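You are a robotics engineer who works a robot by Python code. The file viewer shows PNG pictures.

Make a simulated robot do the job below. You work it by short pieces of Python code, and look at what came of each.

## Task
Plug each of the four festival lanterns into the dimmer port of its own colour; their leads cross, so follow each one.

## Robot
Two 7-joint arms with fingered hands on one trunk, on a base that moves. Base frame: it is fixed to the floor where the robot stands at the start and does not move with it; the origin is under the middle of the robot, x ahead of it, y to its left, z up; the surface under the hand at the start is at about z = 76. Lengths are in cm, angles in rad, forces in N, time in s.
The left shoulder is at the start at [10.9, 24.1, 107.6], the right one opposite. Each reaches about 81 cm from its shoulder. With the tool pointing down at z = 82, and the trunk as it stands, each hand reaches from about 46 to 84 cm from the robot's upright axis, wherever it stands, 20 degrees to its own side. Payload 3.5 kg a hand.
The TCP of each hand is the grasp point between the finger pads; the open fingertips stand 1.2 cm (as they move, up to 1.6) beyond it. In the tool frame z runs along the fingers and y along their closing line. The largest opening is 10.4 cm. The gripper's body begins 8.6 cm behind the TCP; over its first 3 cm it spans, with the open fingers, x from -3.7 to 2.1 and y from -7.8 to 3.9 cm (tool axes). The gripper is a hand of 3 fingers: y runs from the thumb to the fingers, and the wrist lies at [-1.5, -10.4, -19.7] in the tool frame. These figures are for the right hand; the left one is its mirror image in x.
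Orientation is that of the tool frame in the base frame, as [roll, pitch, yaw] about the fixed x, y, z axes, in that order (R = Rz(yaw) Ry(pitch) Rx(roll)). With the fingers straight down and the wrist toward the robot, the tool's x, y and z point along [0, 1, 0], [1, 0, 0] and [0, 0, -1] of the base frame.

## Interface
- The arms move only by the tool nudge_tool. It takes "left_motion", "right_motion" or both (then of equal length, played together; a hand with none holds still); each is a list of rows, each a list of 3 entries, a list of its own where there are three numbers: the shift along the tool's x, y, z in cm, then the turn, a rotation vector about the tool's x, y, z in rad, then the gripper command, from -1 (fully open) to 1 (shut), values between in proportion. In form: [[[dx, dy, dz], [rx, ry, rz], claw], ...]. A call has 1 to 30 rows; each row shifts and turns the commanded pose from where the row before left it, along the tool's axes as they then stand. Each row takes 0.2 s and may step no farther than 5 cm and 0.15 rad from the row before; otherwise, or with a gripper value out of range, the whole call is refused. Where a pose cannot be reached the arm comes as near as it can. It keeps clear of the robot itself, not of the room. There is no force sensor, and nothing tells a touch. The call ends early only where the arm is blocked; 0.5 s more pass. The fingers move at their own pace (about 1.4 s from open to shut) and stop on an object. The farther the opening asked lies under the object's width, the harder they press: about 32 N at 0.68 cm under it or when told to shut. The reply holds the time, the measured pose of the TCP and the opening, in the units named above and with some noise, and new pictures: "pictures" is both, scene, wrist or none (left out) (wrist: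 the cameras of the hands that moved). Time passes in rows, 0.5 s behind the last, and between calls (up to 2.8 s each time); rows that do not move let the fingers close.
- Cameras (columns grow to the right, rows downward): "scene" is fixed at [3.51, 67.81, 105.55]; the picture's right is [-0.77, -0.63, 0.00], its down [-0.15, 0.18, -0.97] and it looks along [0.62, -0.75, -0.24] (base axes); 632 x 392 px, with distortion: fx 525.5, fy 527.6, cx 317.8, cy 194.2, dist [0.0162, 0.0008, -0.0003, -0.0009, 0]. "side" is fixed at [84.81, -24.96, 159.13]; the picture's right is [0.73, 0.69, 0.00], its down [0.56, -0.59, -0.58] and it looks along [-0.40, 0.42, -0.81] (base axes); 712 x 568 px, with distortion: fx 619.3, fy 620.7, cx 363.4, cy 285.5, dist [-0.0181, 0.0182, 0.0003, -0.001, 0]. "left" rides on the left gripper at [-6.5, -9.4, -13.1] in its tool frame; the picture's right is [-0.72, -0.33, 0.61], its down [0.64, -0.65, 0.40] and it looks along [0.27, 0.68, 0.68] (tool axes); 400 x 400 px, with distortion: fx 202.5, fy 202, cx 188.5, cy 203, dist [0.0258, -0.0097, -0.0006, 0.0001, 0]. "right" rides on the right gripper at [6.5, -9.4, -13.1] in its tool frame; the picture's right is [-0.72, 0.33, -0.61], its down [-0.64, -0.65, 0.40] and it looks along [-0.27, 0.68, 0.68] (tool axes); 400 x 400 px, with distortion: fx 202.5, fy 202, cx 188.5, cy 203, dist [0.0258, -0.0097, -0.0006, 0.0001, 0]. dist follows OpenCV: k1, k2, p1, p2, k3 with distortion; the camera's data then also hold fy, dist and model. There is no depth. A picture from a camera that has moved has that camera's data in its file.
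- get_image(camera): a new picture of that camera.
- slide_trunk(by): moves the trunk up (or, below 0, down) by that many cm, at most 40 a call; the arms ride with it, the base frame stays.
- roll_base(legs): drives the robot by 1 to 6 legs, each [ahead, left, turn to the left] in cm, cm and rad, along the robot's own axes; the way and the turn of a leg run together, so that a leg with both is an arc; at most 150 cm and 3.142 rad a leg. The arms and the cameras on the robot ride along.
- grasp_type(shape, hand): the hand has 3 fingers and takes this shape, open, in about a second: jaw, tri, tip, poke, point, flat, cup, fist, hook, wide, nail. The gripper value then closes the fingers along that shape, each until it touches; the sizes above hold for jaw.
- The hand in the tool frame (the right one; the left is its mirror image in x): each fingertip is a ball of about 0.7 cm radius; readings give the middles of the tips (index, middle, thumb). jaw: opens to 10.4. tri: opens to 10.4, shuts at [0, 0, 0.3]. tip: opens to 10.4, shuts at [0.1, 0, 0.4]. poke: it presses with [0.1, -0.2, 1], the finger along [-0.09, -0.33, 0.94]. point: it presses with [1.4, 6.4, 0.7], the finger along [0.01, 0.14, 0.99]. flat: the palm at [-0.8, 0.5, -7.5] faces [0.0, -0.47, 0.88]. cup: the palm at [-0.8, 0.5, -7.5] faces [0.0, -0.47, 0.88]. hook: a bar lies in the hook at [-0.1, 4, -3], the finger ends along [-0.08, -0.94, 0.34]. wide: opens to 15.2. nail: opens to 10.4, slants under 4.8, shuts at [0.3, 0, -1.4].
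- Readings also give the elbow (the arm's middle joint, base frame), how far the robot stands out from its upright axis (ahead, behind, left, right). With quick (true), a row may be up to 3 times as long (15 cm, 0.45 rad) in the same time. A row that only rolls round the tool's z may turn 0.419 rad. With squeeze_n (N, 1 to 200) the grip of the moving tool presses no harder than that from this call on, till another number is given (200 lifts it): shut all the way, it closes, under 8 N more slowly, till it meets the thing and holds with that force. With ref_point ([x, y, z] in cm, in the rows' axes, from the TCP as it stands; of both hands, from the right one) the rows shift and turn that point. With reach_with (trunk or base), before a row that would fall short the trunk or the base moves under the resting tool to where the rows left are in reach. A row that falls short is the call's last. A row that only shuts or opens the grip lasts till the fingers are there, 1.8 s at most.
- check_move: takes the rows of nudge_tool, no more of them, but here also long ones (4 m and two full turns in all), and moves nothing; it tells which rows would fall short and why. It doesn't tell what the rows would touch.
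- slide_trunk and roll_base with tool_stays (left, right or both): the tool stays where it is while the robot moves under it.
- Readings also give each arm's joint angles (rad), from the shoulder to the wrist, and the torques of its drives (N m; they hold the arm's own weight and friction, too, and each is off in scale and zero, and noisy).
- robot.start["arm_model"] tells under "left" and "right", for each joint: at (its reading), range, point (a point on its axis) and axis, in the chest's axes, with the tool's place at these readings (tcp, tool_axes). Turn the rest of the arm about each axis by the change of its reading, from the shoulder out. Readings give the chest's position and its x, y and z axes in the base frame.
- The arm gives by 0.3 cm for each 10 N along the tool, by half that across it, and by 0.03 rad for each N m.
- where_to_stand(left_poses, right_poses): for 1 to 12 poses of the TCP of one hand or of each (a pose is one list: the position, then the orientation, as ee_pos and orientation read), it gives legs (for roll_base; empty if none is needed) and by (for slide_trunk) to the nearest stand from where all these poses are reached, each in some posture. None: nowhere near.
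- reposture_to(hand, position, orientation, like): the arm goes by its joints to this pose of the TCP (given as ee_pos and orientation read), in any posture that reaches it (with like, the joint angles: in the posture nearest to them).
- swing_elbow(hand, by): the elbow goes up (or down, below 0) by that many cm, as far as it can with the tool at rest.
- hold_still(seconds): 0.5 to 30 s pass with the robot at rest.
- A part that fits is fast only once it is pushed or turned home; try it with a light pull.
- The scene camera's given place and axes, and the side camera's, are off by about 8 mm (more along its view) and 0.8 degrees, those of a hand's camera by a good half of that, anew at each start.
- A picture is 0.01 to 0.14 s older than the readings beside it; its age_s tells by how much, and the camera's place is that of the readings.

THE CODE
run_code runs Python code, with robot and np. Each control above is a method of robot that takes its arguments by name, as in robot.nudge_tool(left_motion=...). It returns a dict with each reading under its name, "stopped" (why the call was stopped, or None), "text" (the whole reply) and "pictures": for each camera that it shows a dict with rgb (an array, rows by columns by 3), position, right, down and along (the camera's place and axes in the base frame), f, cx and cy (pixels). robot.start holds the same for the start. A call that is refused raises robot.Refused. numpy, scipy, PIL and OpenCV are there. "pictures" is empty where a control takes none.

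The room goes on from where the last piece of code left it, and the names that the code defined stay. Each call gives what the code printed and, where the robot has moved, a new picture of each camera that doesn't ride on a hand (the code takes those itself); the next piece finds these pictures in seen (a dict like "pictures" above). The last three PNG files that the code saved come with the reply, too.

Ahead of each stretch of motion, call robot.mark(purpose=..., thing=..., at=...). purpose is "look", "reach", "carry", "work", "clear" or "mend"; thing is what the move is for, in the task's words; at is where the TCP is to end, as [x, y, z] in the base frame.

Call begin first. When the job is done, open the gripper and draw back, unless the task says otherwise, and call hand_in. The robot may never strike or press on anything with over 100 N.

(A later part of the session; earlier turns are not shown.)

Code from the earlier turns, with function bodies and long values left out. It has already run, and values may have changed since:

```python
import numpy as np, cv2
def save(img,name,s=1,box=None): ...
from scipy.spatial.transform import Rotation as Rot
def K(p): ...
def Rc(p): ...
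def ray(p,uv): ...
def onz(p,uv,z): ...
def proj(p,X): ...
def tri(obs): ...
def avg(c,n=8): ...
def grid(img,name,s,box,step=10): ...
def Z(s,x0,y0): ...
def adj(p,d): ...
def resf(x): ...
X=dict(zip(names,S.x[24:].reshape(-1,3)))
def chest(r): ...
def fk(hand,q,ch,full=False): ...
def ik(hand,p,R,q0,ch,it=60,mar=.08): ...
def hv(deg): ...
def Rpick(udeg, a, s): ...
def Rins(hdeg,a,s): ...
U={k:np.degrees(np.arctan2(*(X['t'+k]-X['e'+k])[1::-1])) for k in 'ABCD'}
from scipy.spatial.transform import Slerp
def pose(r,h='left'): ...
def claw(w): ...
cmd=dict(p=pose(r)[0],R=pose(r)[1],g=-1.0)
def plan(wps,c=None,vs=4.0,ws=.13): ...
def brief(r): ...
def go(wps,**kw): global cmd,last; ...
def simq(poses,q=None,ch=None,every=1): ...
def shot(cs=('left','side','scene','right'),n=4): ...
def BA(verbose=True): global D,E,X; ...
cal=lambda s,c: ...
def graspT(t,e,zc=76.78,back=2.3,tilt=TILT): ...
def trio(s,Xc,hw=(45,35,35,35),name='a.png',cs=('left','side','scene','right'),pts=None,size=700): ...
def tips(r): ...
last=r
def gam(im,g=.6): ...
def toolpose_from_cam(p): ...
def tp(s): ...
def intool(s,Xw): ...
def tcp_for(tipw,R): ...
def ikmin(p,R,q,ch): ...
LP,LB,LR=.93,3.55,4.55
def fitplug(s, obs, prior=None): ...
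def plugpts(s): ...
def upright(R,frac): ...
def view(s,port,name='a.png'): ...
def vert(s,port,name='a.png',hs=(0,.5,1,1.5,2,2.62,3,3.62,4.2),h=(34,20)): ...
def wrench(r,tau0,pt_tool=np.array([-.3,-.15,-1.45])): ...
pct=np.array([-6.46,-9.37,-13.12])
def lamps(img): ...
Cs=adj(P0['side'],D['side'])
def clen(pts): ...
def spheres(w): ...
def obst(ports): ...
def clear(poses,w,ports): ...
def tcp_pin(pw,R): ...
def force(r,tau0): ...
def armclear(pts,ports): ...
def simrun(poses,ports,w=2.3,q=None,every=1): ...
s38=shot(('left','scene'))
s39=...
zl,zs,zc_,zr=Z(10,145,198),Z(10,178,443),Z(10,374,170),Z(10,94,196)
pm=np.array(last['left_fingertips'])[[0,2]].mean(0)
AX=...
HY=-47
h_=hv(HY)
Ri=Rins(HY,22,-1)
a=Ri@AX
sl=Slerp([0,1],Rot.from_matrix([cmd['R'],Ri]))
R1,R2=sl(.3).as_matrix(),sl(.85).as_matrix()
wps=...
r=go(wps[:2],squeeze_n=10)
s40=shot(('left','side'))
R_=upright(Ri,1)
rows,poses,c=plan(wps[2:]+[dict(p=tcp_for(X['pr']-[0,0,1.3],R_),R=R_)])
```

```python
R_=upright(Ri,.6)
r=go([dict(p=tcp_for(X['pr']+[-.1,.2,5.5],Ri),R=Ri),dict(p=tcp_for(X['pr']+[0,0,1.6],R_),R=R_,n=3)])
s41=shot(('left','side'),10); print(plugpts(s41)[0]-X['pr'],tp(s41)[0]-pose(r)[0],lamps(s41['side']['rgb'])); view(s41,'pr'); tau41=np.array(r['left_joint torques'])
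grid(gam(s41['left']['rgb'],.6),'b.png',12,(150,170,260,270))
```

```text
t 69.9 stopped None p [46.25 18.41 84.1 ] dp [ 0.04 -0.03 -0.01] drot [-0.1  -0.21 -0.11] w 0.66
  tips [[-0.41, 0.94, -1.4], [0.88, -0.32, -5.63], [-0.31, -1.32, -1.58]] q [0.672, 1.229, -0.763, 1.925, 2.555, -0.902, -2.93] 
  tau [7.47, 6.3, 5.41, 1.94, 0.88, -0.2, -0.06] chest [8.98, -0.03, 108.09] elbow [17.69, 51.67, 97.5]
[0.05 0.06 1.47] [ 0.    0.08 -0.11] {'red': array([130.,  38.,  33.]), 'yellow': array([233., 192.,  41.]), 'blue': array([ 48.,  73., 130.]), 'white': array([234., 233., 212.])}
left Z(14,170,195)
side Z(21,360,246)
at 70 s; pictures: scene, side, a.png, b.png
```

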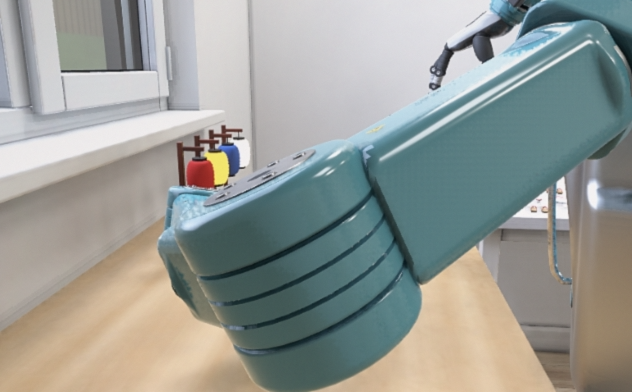

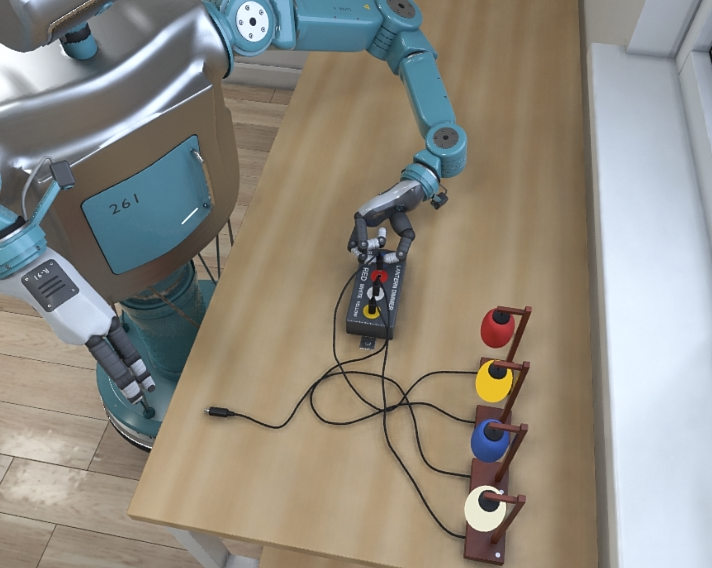

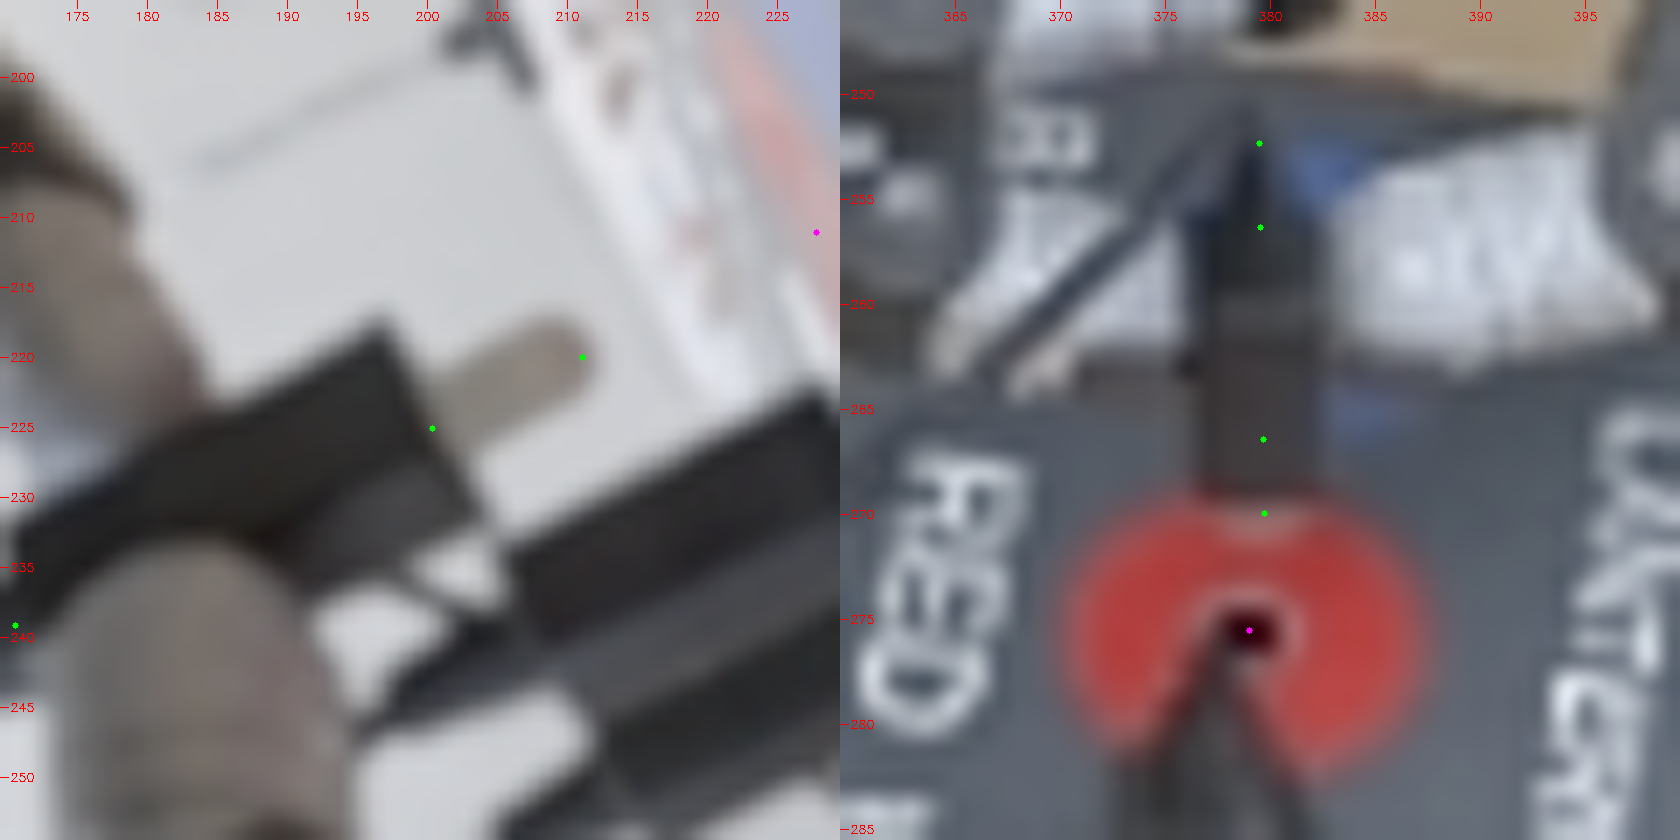

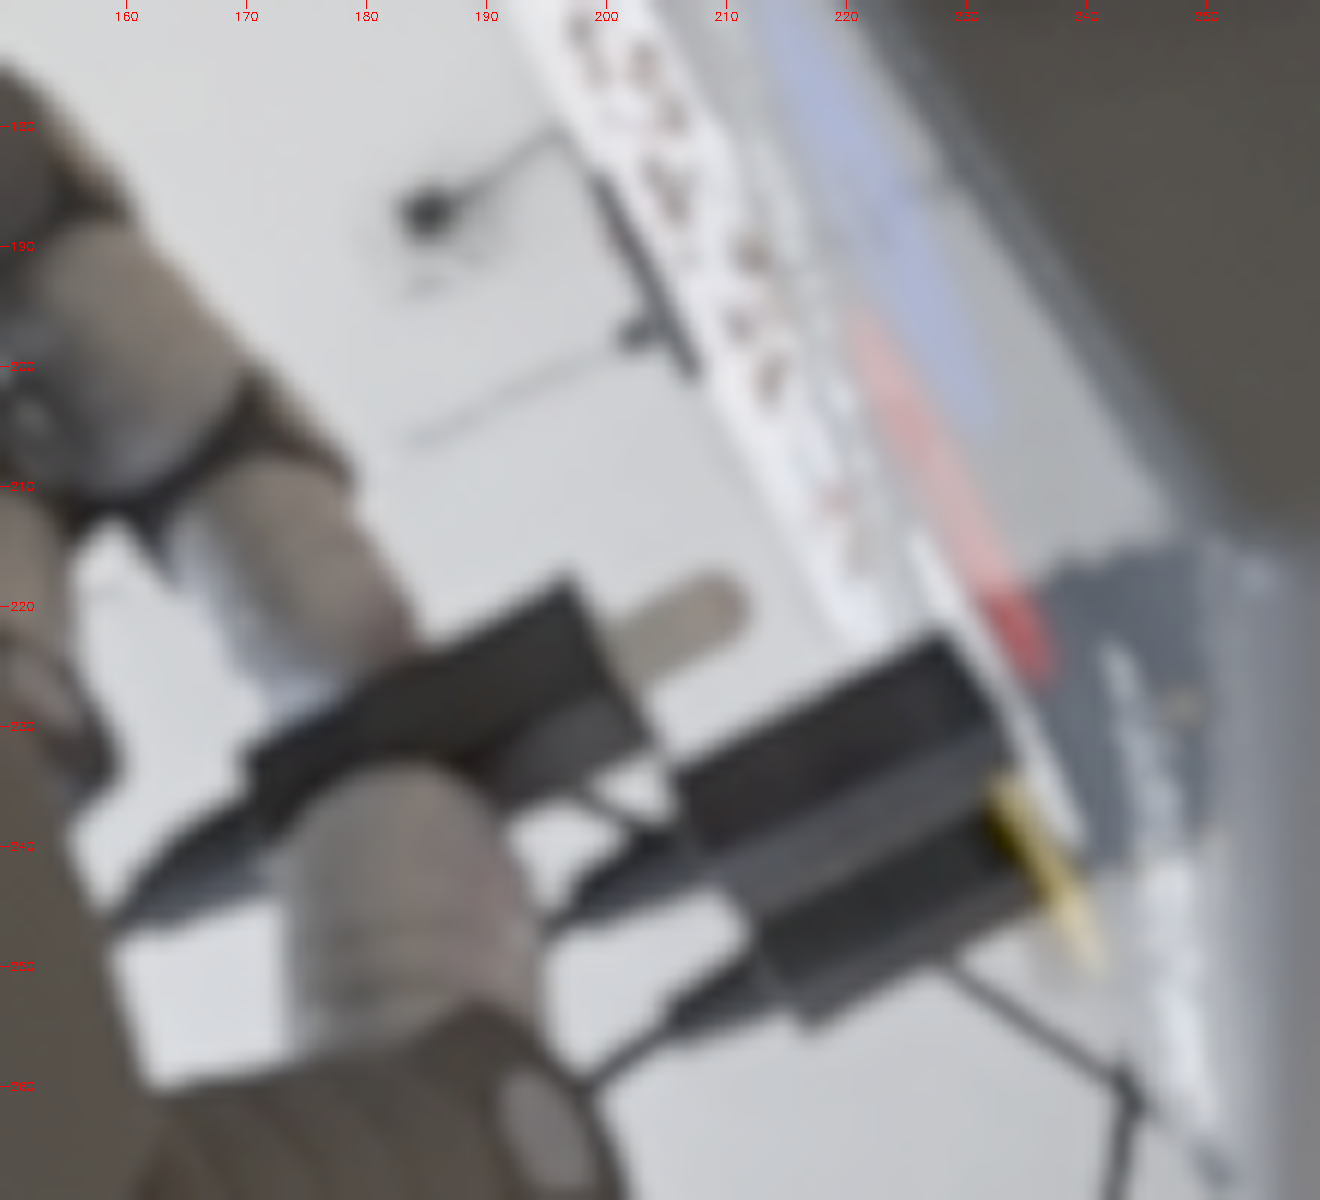

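```python
zb=Z(12,150,170); zs=Z(21,360,246)
pm=np.array(last['left_fingertips'])[[0,2]].mean(0)
TIP,AX=fitplug(s41,[('left',zb(748,590),0,.5),('left',zb(612,660),LP,.4),('left',zb(685,626),None,.3),('left',zb(122,915),LR,.8),
  ('side',zs(417+3,438),LP,.5),('side',zs(420+3,515),0,.8),('side',zs(414+3,300),None,.4),('side',zs(405+3,150),None,.7)],pm)
R_=upright(cmd['R'],.7)
offs=tp(s41)[0]-cmd['p']; print('offs',offs,'cam z seated',(tcp_for(X['pr']-[0,0,LP],R_)+R_@pct)[2])
r=go([dict(p=tcp_for(X['pr']+[0,0,.25],R_)-offs,R=R_,n=3)])
s42=shot(('left','side'),10); print(plugpts(s42)[0]-X['pr'],tp(s42)[0]-pose(r)[0]); view(s42,'pr')
```

```text
res [-0.99  0.94  0.47 -0.09 -0.44  0.74 -1.27  0.09  0.18 -0.15 -0.25 -0.6  -1.03  0.1   0.96] 
tip [-2.81 -0.32 -0.55] axis [ 0.95  0.05 -0.29] world tip [45.43 19.72 81.52] world axis [ 0.02 -0.04  1.  ]
offs [ 0.04  0.06 -0.13] cam z seated 79.10558173141607
t 71.0 stopped None p [46.2  18.56 82.81] dp [ 0.01  0.13 -0.17] drot [ 0.13 -0.33 -0.3 ] w 0.65
  tips [[-0.41, 0.94, -1.4], [0.88, -0.32, -5.63], [-0.31, -1.32, -1.58]] q [0.562, 1.175, -0.658, 1.888, 2.525, -0.941, -2.964] 
  tau [7.05, 7.3, 6.12, 2.49, 0.85, -0.23, -0.09] chest [8.98, -0.03, 108.07] elbow [16.91, 51.2, 95.71]
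[-0.05  0.01  0.19] [-0.03 -0.07 -0.01]
left Z(14,171,194)
side Z(21,359,251)
at 71 s; pictures: scene, side, a.png
```

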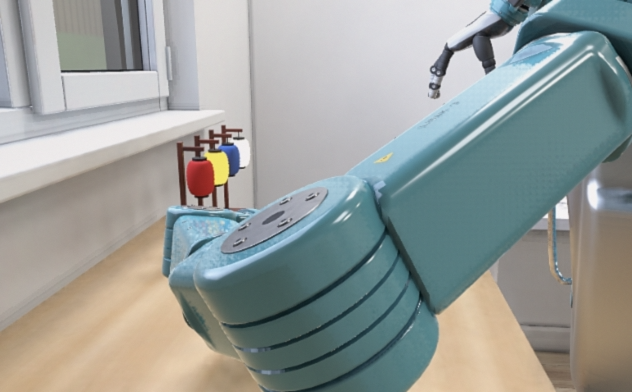

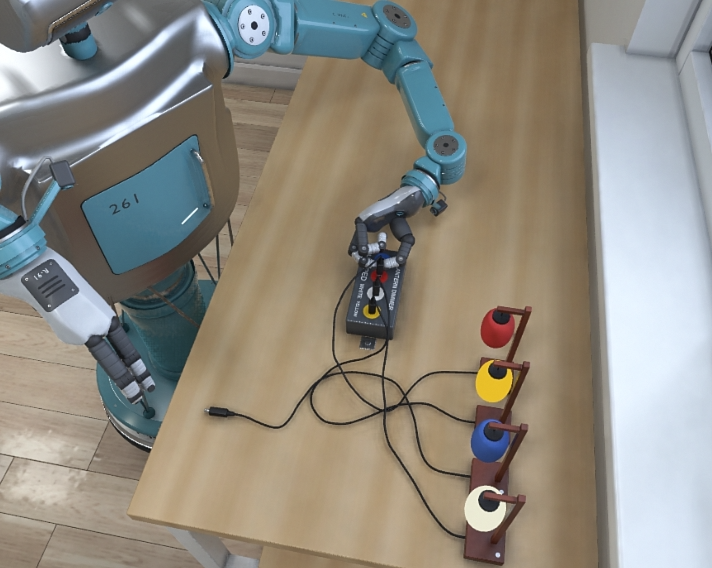

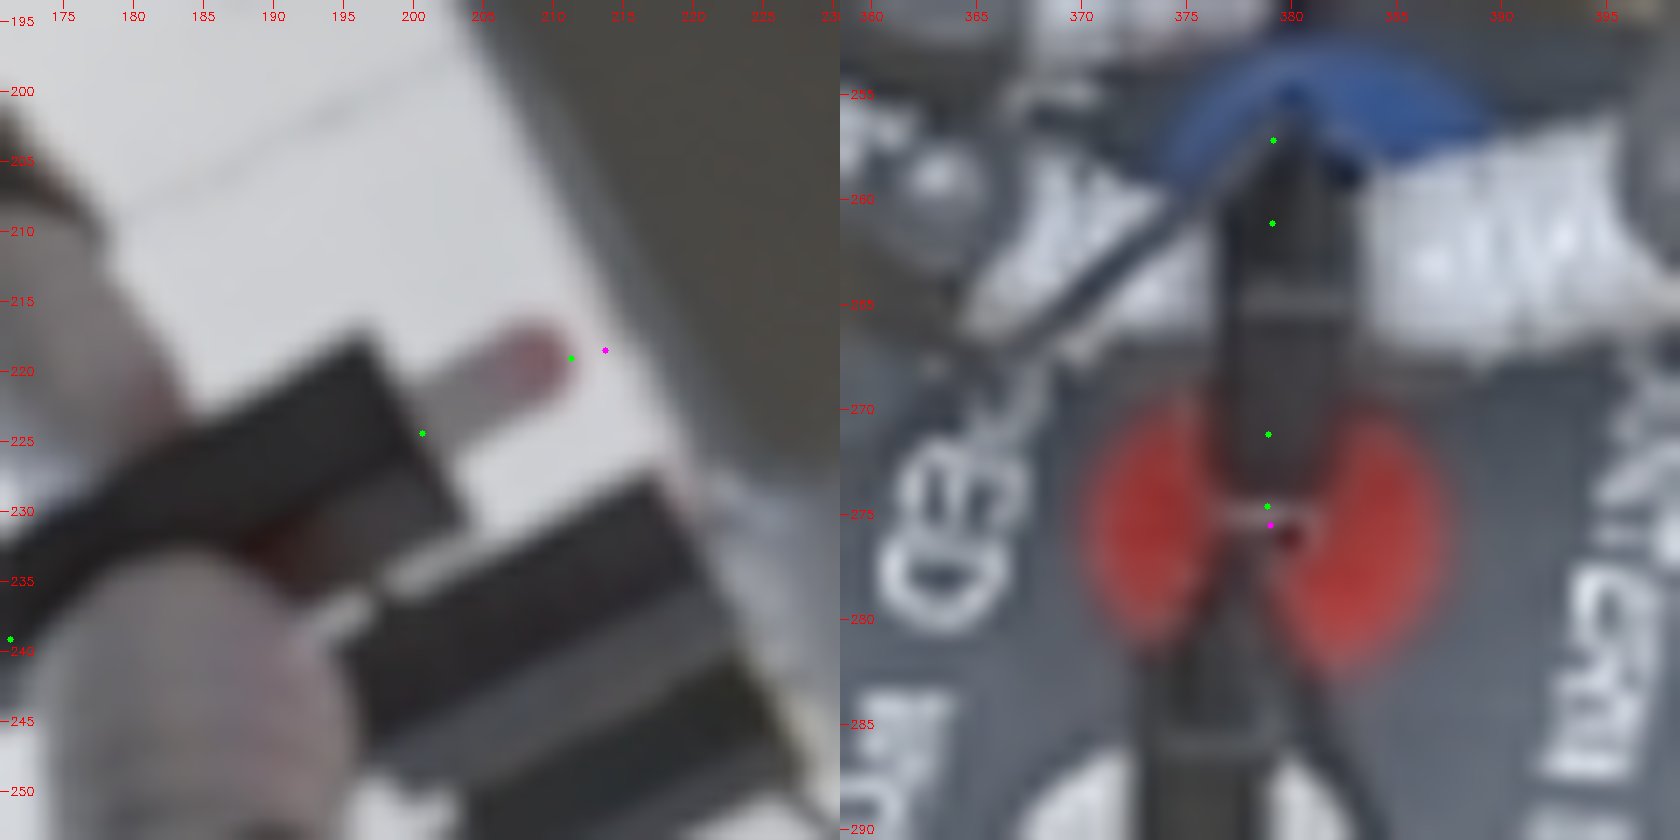

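```python
tau0=(tau41+np.array(r['left_joint torques']))/2
robot.mark(purpose='work',thing="red lantern's plug",at=[float(v) for v in pose(r)[0]+[0,0,-1.2]])
r=go([dict(p=cmd['p']+[.02,-.08,-.65],n=2)]); F=force(r,tau0); print('F',F)
s43=shot(('left','side'),6); vert(s43,'pr','b.png')
if F[2]<4:
    r=go([dict(n=2),dict(p=cmd['p']+[0,0,-1.25],n=4)],squeeze_n=22); print('F',force(r,tau0))
    s44=shot(('left','side'),6); vert(s44,'pr'); print(lamps(s44['side']['rgb']))
```

```text
t 72.0 stopped None p [46.19 18.58 82.31] dp [-0.02  0.23 -0.02] drot [ 0.09 -0.37 -0.36] w 0.65
  tips [[-0.27, 0.95, -1.36], [0.88, -0.32, -5.63], [-0.31, -1.32, -1.58]] q [0.494, 1.129, -0.569, 1.876, 2.463, -0.974, -2.927] 
  tau [6.33, 7.05, 4.59, 2.11, 0.23, -0.2, 0.02] chest [8.94, -0.04, 108.11] elbow [16.51, 50.43, 94.39]
F [0.11 0.64 3.25]
left Z(12,154,199)
side Z(21,359,249)
t 73.7 stopped None p [46.15 18.31 81.54] dp [-0.06 -0.04  0.46] drot [-0.3  -0.27 -0.36] w 0.53
  tips [[-0.35, 0.75, -1.44], [0.86, -0.23, -5.71], [-0.24, -1.12, -1.68]] q [0.415, 1.049, -0.454, 1.854, 2.375, -1.03, -2.883] 
  tau [1.48, 7.34, 1.58, -0.88, -1.46, -0.42, 0.25] chest [8.99, 0.07, 108.11] elbow [16.31, 49.73, 91.95]
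F [ 0.43  0.11 14.85]
left Z(12,144,202)
side Z(21,359,249)
{'red': array([234.,  61.,  37.]), 'yellow': array([234., 193.,  41.]), 'blue': array([ 49.,  73., 131.]), 'white': array([236., 235., 214.])}
at 74 s; pictures: scene, side, b.png, a.png
```

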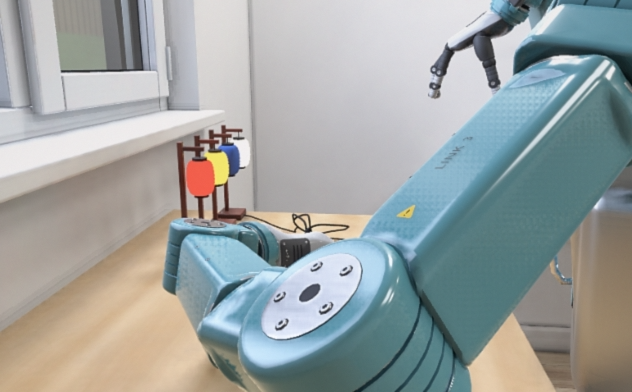

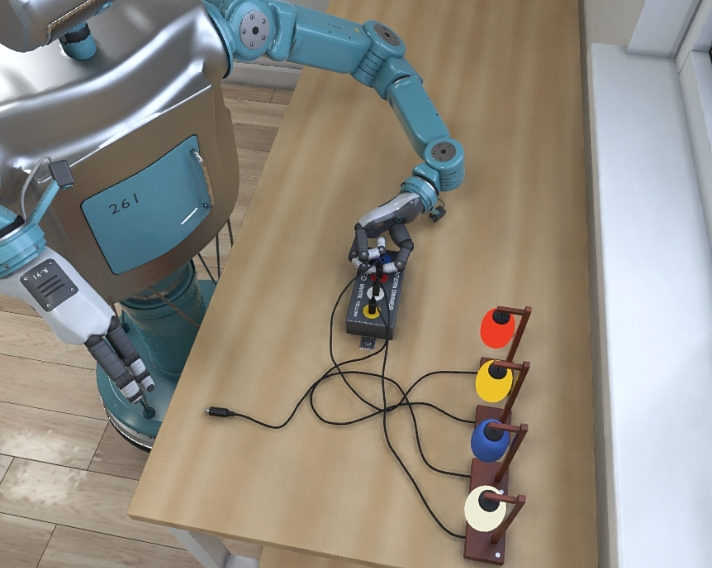

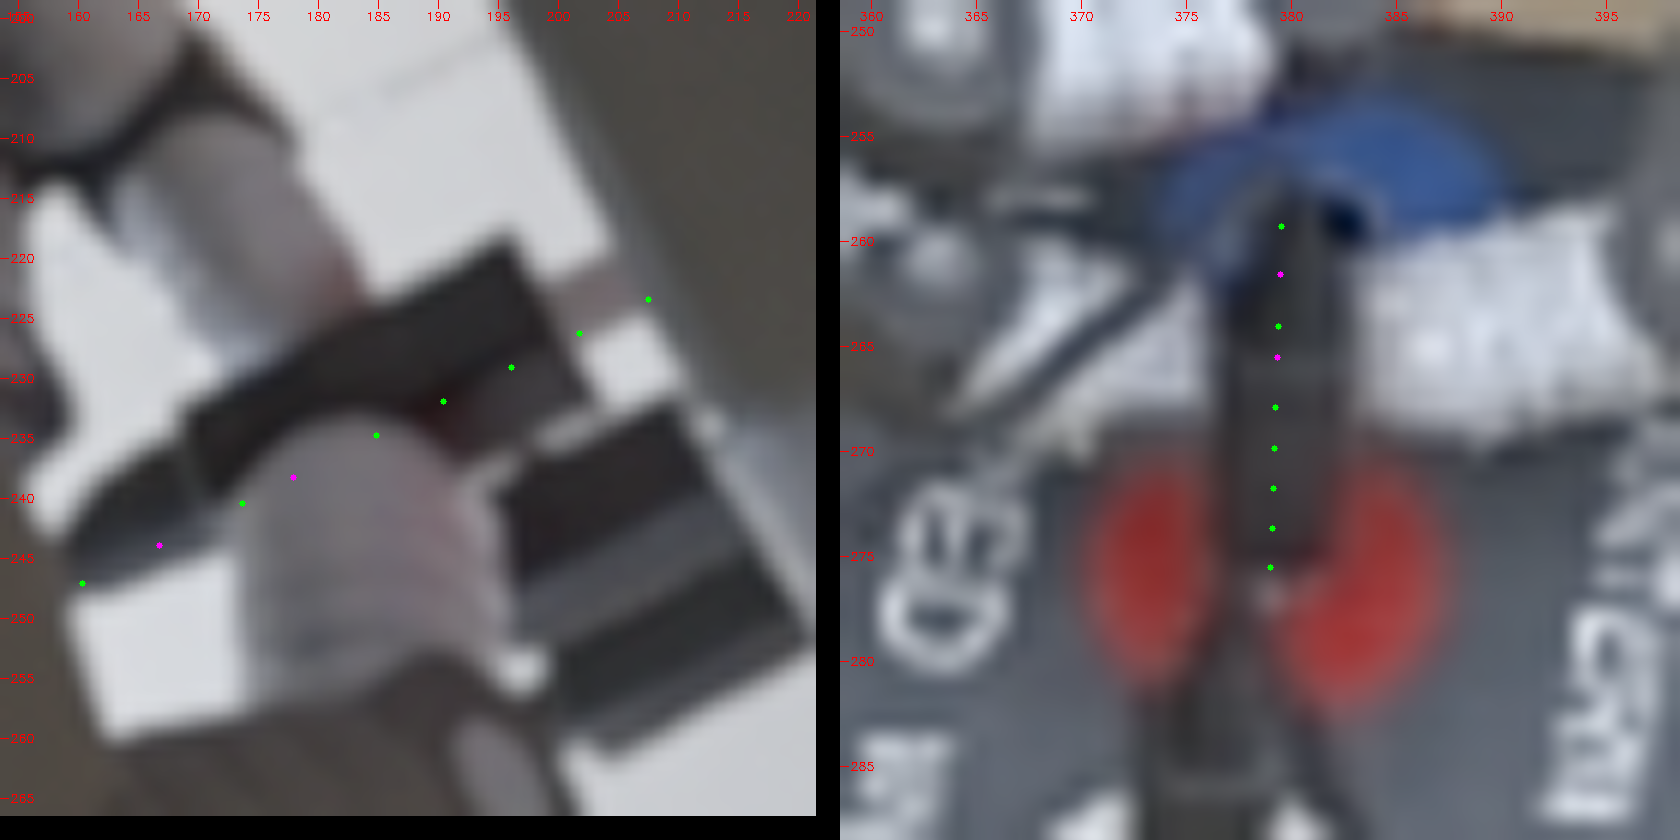

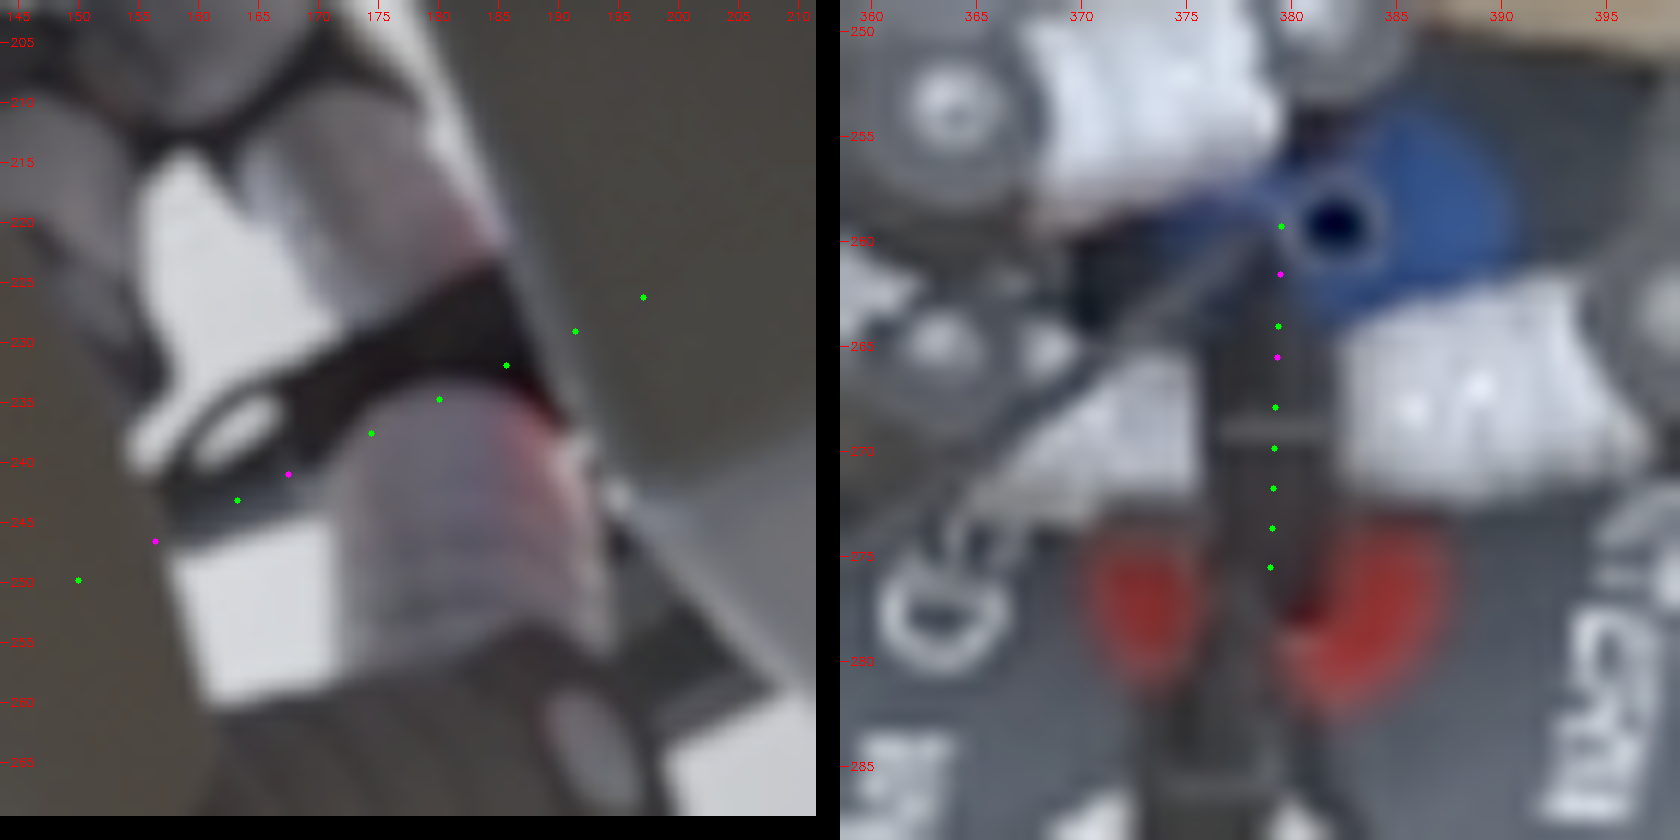

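```python
r=go([dict(p=cmd['p']+[0,0,1.08],n=3)],squeeze_n=5); F=force(r,tau0); print('F',F)
s45=shot(('left','side'),6); vert(s45,'pr','b.png'); L=lamps(s45['side']['rgb']); print(L)
if L['red'][0]>200 and F[2]<-1.5:
    p=cmd['p']; w_rel=[dict(p=p+[0,0,-.2],g=claw(2.3),gnow=True,n=2),dict(p=p-3*h_+[0,0,2.4],n=2)]
    robot.mark(purpose='clear',thing="red lantern's plug",at=[float(v) for v in w_rel[1]['p']])
    r=go(w_rel)
    s46=shot(('left','side','right'),6); trio(s46,X['pr']+[0,0,1.5],hw=(50,35),cs=('left','side'),name='a.png')
    grid(s46['side']['rgb'],'c.png',5,(190,230,490,480),step=20)
```

```text
t 74.7 stopped None p [46.02 18.47 81.73] dp [-0.19  0.12 -0.43] drot [-0.14 -0.04 -0.24] w 0.52
  tips [[-0.38, 0.84, -1.3], [0.86, -0.21, -5.88], [-0.47, -1.31, -1.52]] q [0.368, 1.007, -0.358, 1.868, 2.311, -1.073, -2.817] 
  tau [8.93, 6.21, 6.56, 3.5, 1.58, 0.17, -0.25] chest [8.95, -0.1, 107.91] elbow [15.6, 48.96, 91.0]
F [-1.53  2.46 -3.65]
left Z(12,148,199)
side Z(21,359,249)
{'red': array([235.,  61.,  37.]), 'yellow': array([235., 194.,  41.]), 'blue': array([ 49.,  73., 132.]), 'white': array([236., 235., 214.])}
t 76.0 stopped None p [44.09 20.67 84.16] dp [-0.08  0.12 -0.4 ] drot [-0.08 -0.08 -0.25] w 2.33
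  tips [[-0.17, 1.86, -1.39], [0.86, -0.42, -4.93], [-0.26, -2.0, -1.52]] q [0.199, 0.997, -0.103, 1.946, 2.285, -1.166, -2.738] 
  tau [6.48, 6.96, 5.04, 2.43, 0.87, -0.13, -0.13] chest [8.94, -0.11, 107.96] elbow [12.92, 49.11, 90.65]
left x0,y0,s 171 187 7
side x0,y0,s 344 235 10
at 76 s; pictures: scene, side, b.png, a.png, c.png
```

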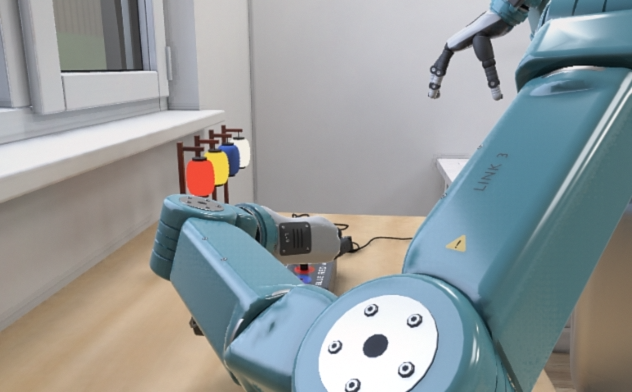

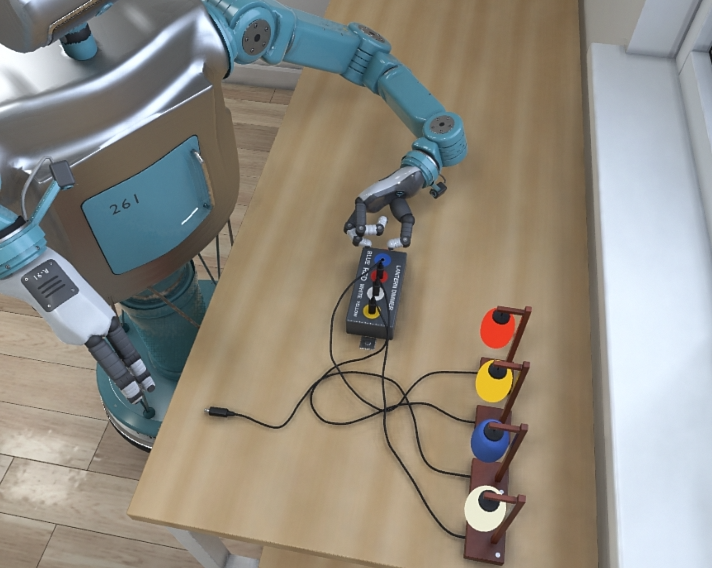

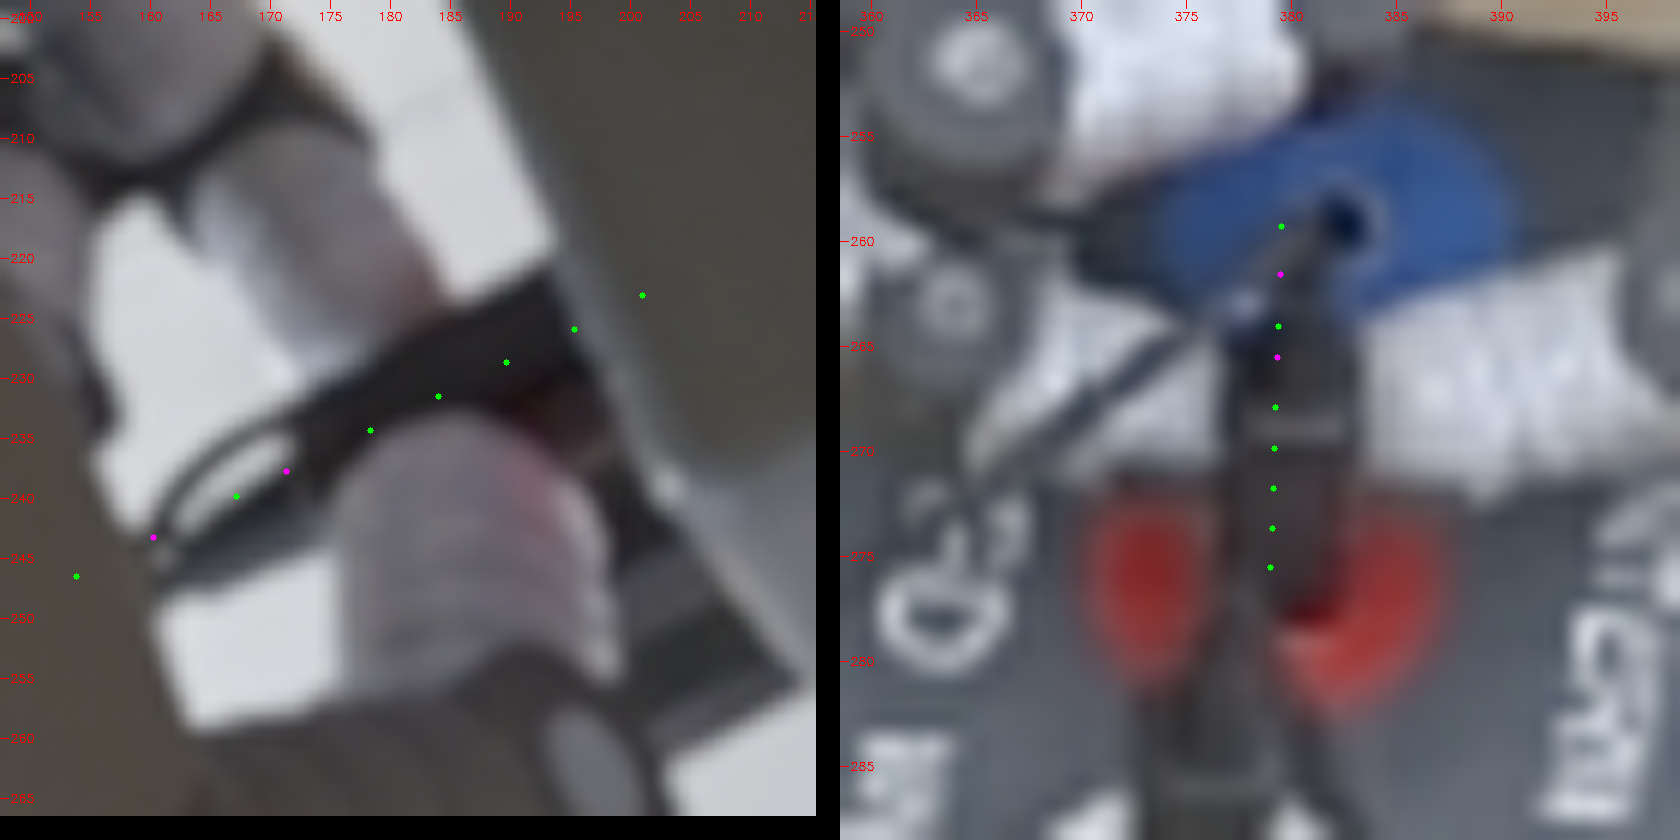

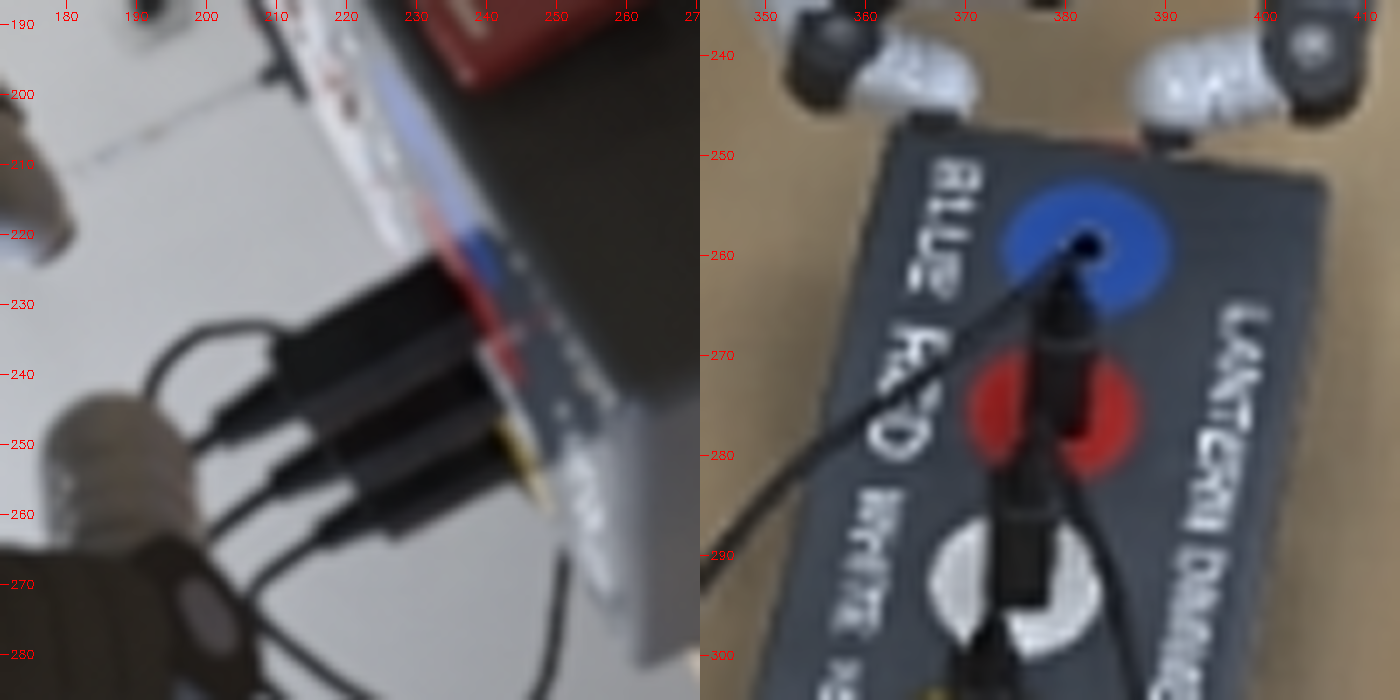

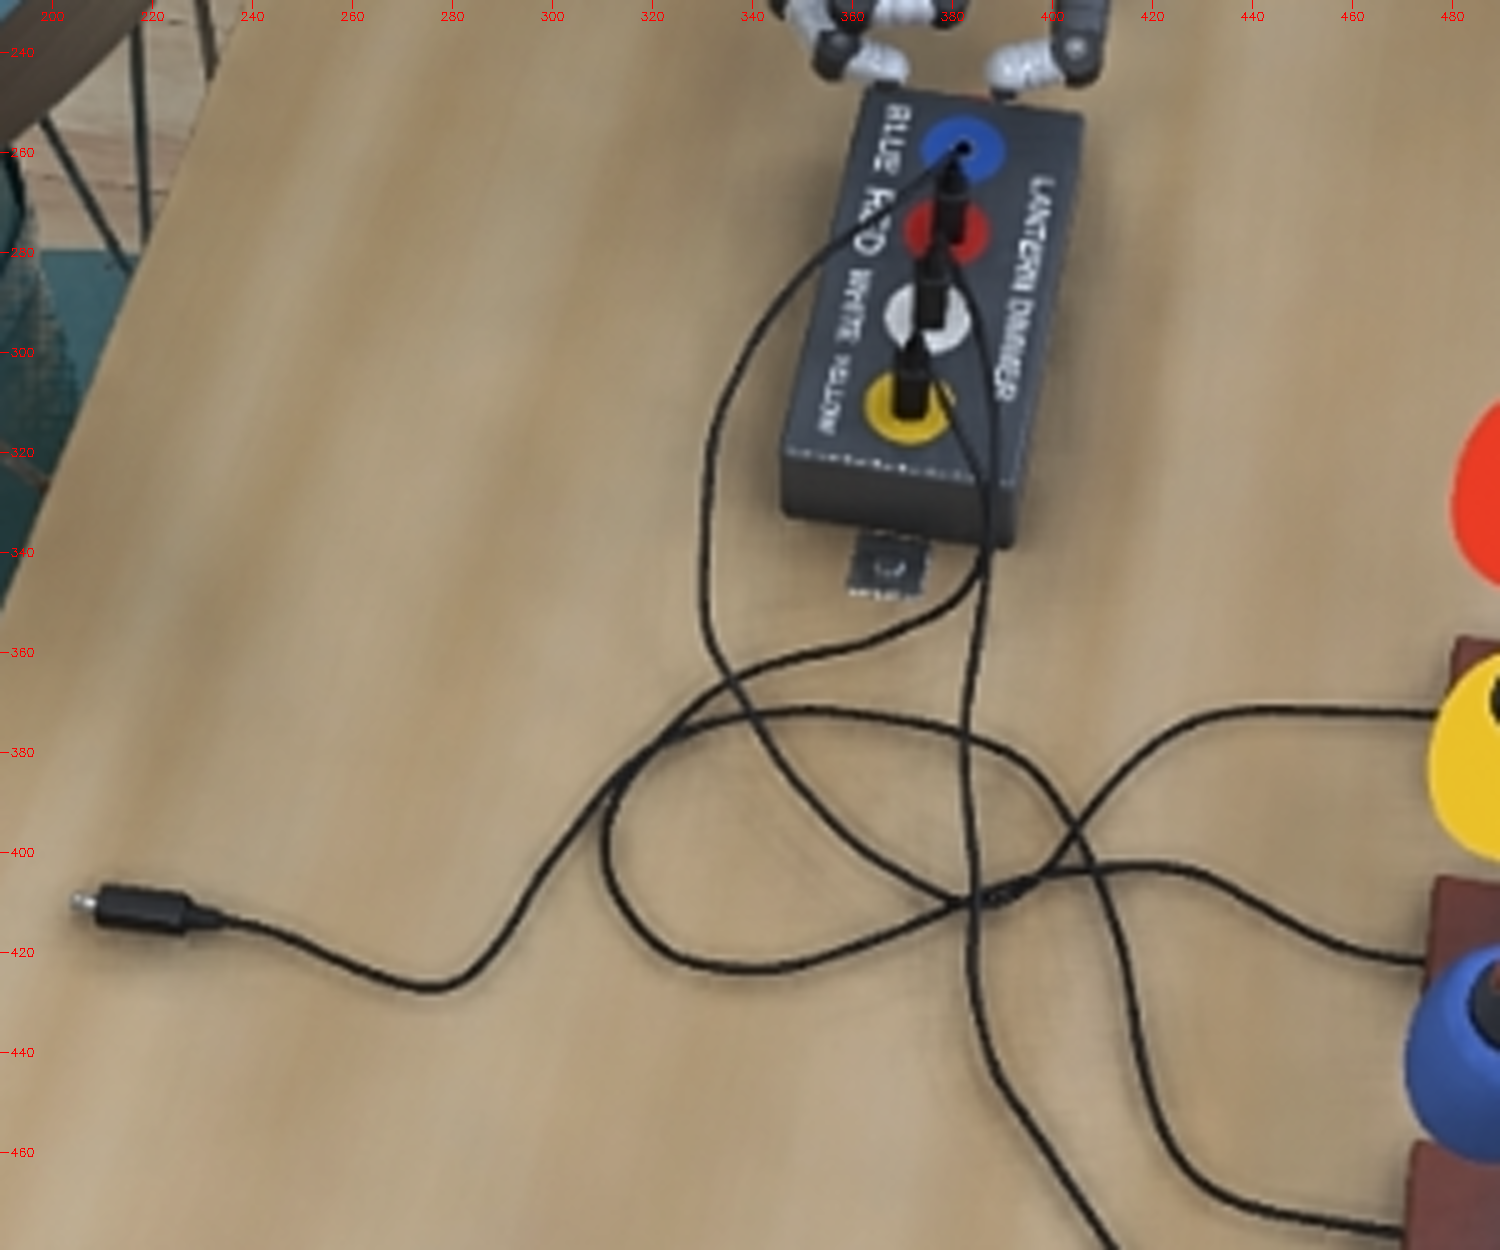

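```python
arc=np.array([onz(Cs,uv,z) for uv,z in [((376,262),85.5),((365,272),86),((350,287),85.5),((335,310),84),((331,340),82),((333,362),80.5),((345,380),79)]]); print(arc)
arcd=np.vstack([np.linspace(arc[i],arc[i+1],4) for i in range(len(arc)-1)])
obst0=obst
def obst(ports): return np.vstack([obst0(ports),arcd])
z_=Z(5,190,230); print(onz(Cs,z_(70,900),76.68),onz(Cs,z_(222,918),76.68),X['tC'],X['eC'])
pC,RC=graspT(X['tC'].copy(),X['eC'].copy(),zc=76.8,back=2.62,tilt=20); pC[2]=75.32
Rm=Slerp([0,1],Rot.from_matrix([cmd['R'],RC]))(.55).as_matrix()
Rq=Slerp([0,1],Rot.from_matrix([cmd['R'],RC]))(.15).as_matrix()
w_go=[dict(p=np.array([42,18,88.3]),R=Rq),dict(p=np.array([39.5,6,89.5]),R=Rm),dict(p=pC+[0,0,2.2],R=RC),dict(p=pC)]
rows,poses,c=plan(w_go); qC=simrun(poses,['py','pw','pr'])
print(robot.check_move(left_motion=rows)['text'])
```

```text
[[46.03 18.16 85.5 ]
 [46.38 15.35 86.  ]
 [46.41 12.1  85.5 ]
 [46.93  8.37 84.  ]
 [49.21  5.16 82.  ]
 [51.36  3.35 80.5 ]
 [54.08  3.   79.  ]]
[ 41.67 -13.65  76.68] [ 45.3  -10.98  76.68] [ 41.7  -13.65  76.65] [ 45.39 -11.02  76.67]
0 [43.4 19.7 85.8] hand [1.8 4.6 5.9] arm [17.5 14.4  9.5] [ 0.16  1.06 -0.07  2.06  2.29 -1.06 -2.58] e0.0 [12. 50. 92.]
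1 [42.7 18.8 87.1] hand [2.2 5.7 7.7] arm [17.6 15.4 11.2] [ 0.13  1.12 -0.06  2.15  2.28 -0.95 -2.43] e0.0 [12. 51. 94.]
2 [42.  18.  88.3] hand [3.1 6.9 9.6] arm [17.9 16.5 13.1] [ 0.12  1.19 -0.05  2.24  2.27 -0.85 -2.27] e0.0 [12. 52. 96.]
3 [41.6 16.3 88.5] hand [ 2.9  7.1 10.6] arm [17.  16.4 14.5] [ 0.22  1.25 -0.17  2.31  2.2  -0.73 -2.07] e0.0 [13. 52. 97.]
4 [41.3 14.6 88.6] hand [ 3.3  7.3 11.3] arm [16.4 16.5 15.3] [ 0.38  1.27 -0.34  2.37  2.07 -0.63 -1.8 ] e0.0 [15. 53. 98.]
5 [40.9 12.9 88.8] hand [ 4.3  7.6 11.5] arm [15.9 16.6 15.3] [ 0.56  1.26 -0.5   2.42  1.86 -0.6  -1.46] e0.0 [17. 52. 98.]
6 [40.6 11.1 89. ] hand [ 5.2  8.1 11.8] arm [15.7 16.9 14.5] [ 0.71  1.2  -0.62  2.46  1.64 -0.63 -1.1 ] e0.0 [18. 51. 97.]
7 [40.2  9.4 89.2] hand [ 6.   8.9 12. ] arm [15.7 17.4 13.1] [ 0.81  1.12 -0.68  2.49  1.45 -0.72 -0.78] e0.0 [21. 50. 96.]
8 [39.9  7.7 89.3] hand [ 6.8  9.8 12.3] arm [15.9 18.1 11.7] [ 0.88  1.01 -0.72  2.51  1.31 -0.84 -0.52] e0.0 [23. 49. 95.]
9 [39.5  6.  89.5] hand [ 7.6 10.9 12.6] arm [16.3 18.  10.4] [ 0.95  0.9  -0.76  2.51  1.22 -0.96 -0.3 ] e0.0 [25. 46. 93.]
10 [40.1  3.4 87.8] hand [ 7.4 10.5 11.1] arm [14.6 15.3  8.4] [ 0.98  0.76 -0.83  2.44  1.1  -1.06 -0.14] e0.0 [28. 43. 91.]
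11 [40.7  0.7 86.1] hand [ 7.3 10.4  9.6] arm [12.2 12.6  6.9] [ 1.    0.63 -0.9   2.36  1.02 -1.14 -0.01] e0.0 [30. 40. 90.]
12 [41.3 -1.9 84.4] hand [ 7.8 10.8  8.1] arm [10.2 10.4  5.8] [ 1.01  0.52 -0.94  2.26  0.96 -1.19  0.09] e0.0 [31. 37. 89.]
13 [41.9 -4.5 82.7] hand [ 8.3 11.4  6.6] arm [8.  7.8 4.9] [ 1.01  0.41 -0.98  2.14  0.92 -1.23  0.18] e0.0 [32. 34. 88.]
14 [42.5 -7.1 80.9] hand [ 8.6 12.4  5.1] arm [6.4 5.7 4.3] [ 1.01  0.31 -1.01  2.01  0.9  -1.25  0.26] e0.0 [32. 31. 87.]
15 [43.1 -9.8 79.2] hand [ 8.7 12.8  3.6] arm [5.5 3.6 4. ] [ 1.02  0.21 -1.02  1.87  0.89 -1.26  0.32] e0.0 [33. 28. 87.]
16 [ 43.7 -12.4  77.5] hand [ 8.2 12.6  1.9] arm [4.5 2.3 3.9] [ 1.02  0.11 -1.03  1.71  0.88 -1.26  0.37] e0.0 [33. 25. 87.]
17 [ 43.7 -12.4  75.3] hand [ 6.5 10.7 -0.3] arm [4.1 2.4 3.1] [ 0.99  0.12 -1.05  1.68  0.87 -1.21  0.34] e0.0 [32. 25. 86.]
every row is in reach
left fingertips at the last pose, as now bent (base frame): [[45.0, -13.7, 76.5], [45.4, -10.5, 79.4], [42.7, -10.6, 76.6]]
at 76 s; pictures: scene, side
```

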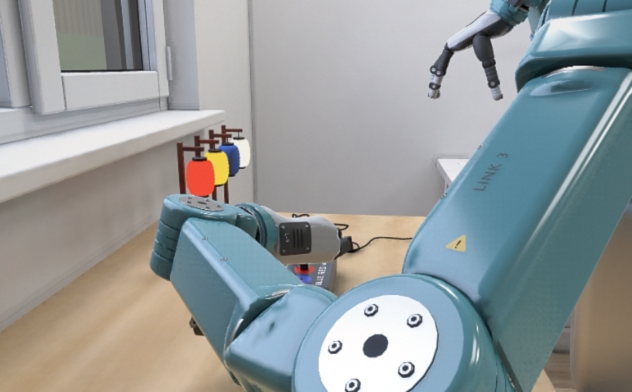

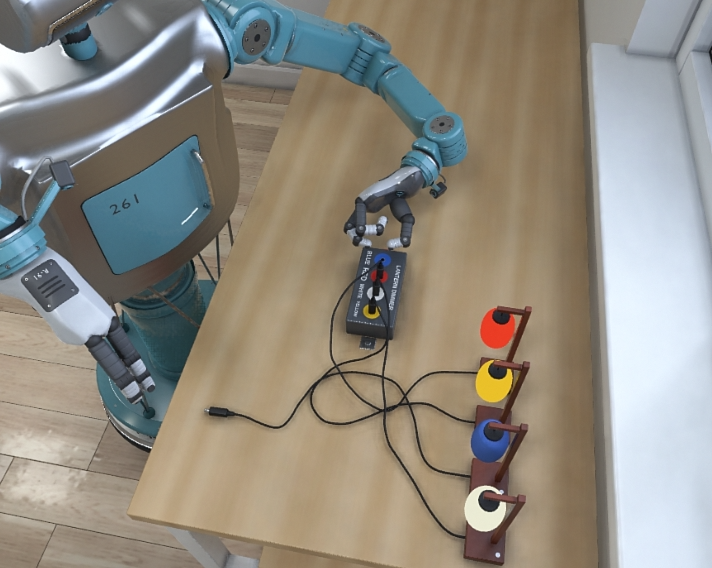

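```python
robot.mark(purpose='reach',thing="blue lantern's plug",at=[float(v) for v in pC])
w_go[1]['p']=np.array([41.5,5,89.8])
r=go(w_go[:2])
rows,poses,c=plan(w_go[2:]); qC=simrun(poses,['py','pw','pr'])
```

```text
t 78.6 stopped None p [41.44  5.08 89.62] dp [-0.06  0.08 -0.18] drot [ 0.07 -0.26  0.06] w 2.34
  tips [[-0.17, 1.86, -1.39], [0.93, -0.34, -4.61], [-0.26, -1.99, -1.47]] q [0.953, 0.808, -0.74, 2.435, 1.21, -1.028, -0.333] 
  tau [8.24, 2.35, 4.92, 1.88, 0.08, 0.61, -0.09] chest [8.91, -0.09, 107.96] elbow [27.04, 44.6, 92.06]
0 [41.8  2.5 88. ] hand [ 6.4 10.  11.3] arm [13.4 14.1  7.6] [ 0.98  0.69 -0.81  2.37  1.11 -1.11 -0.18] e0.0 [29. 42. 90.]
1 [42.1  0.  86.3] hand [6.5 9.9 9.8] arm [11.4 11.9  6.4] [ 1.    0.58 -0.87  2.3   1.03 -1.17 -0.05] e0.0 [30. 39. 89.]
2 [42.5 -2.4 84.5] hand [ 7.2 10.5  8.2] arm [9.4 9.5 5.4] [ 1.    0.47 -0.92  2.21  0.97 -1.22  0.06] e0.0 [31. 36. 88.]
3 [42.8 -4.9 82.8] hand [ 8.  11.3  6.7] arm [7.5 7.3 4.6] [ 1.    0.37 -0.95  2.1   0.93 -1.25  0.15] e0.0 [32. 33. 87.]
4 [43.1 -7.4 81. ] hand [ 8.6 12.4  5.2] arm [6.2 5.1 4. ] [ 1.    0.28 -0.98  1.99  0.9  -1.27  0.23] e0.0 [32. 30. 87.]
5 [43.4 -9.9 79.3] hand [ 8.7 12.9  3.6] arm [5.4 3.3 3.6] [ 1.    0.19 -1.    1.86  0.88 -1.28  0.3 ] e0.0 [32. 27. 86.]
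6 [ 43.7 -12.4  77.5] hand [ 8.2 12.6  1.9] arm [4.6 2.2 3.5] [ 1.    0.1  -1.01  1.71  0.87 -1.27  0.36] e0.0 [33. 25. 86.]
7 [ 43.7 -12.4  75.3] hand [ 6.5 10.7 -0.3] arm [4.2 2.3 2.7] [ 0.97  0.11 -1.03  1.68  0.85 -1.22  0.32] e0.0 [32. 25. 86.]
at 79 s; pictures: scene, side
```

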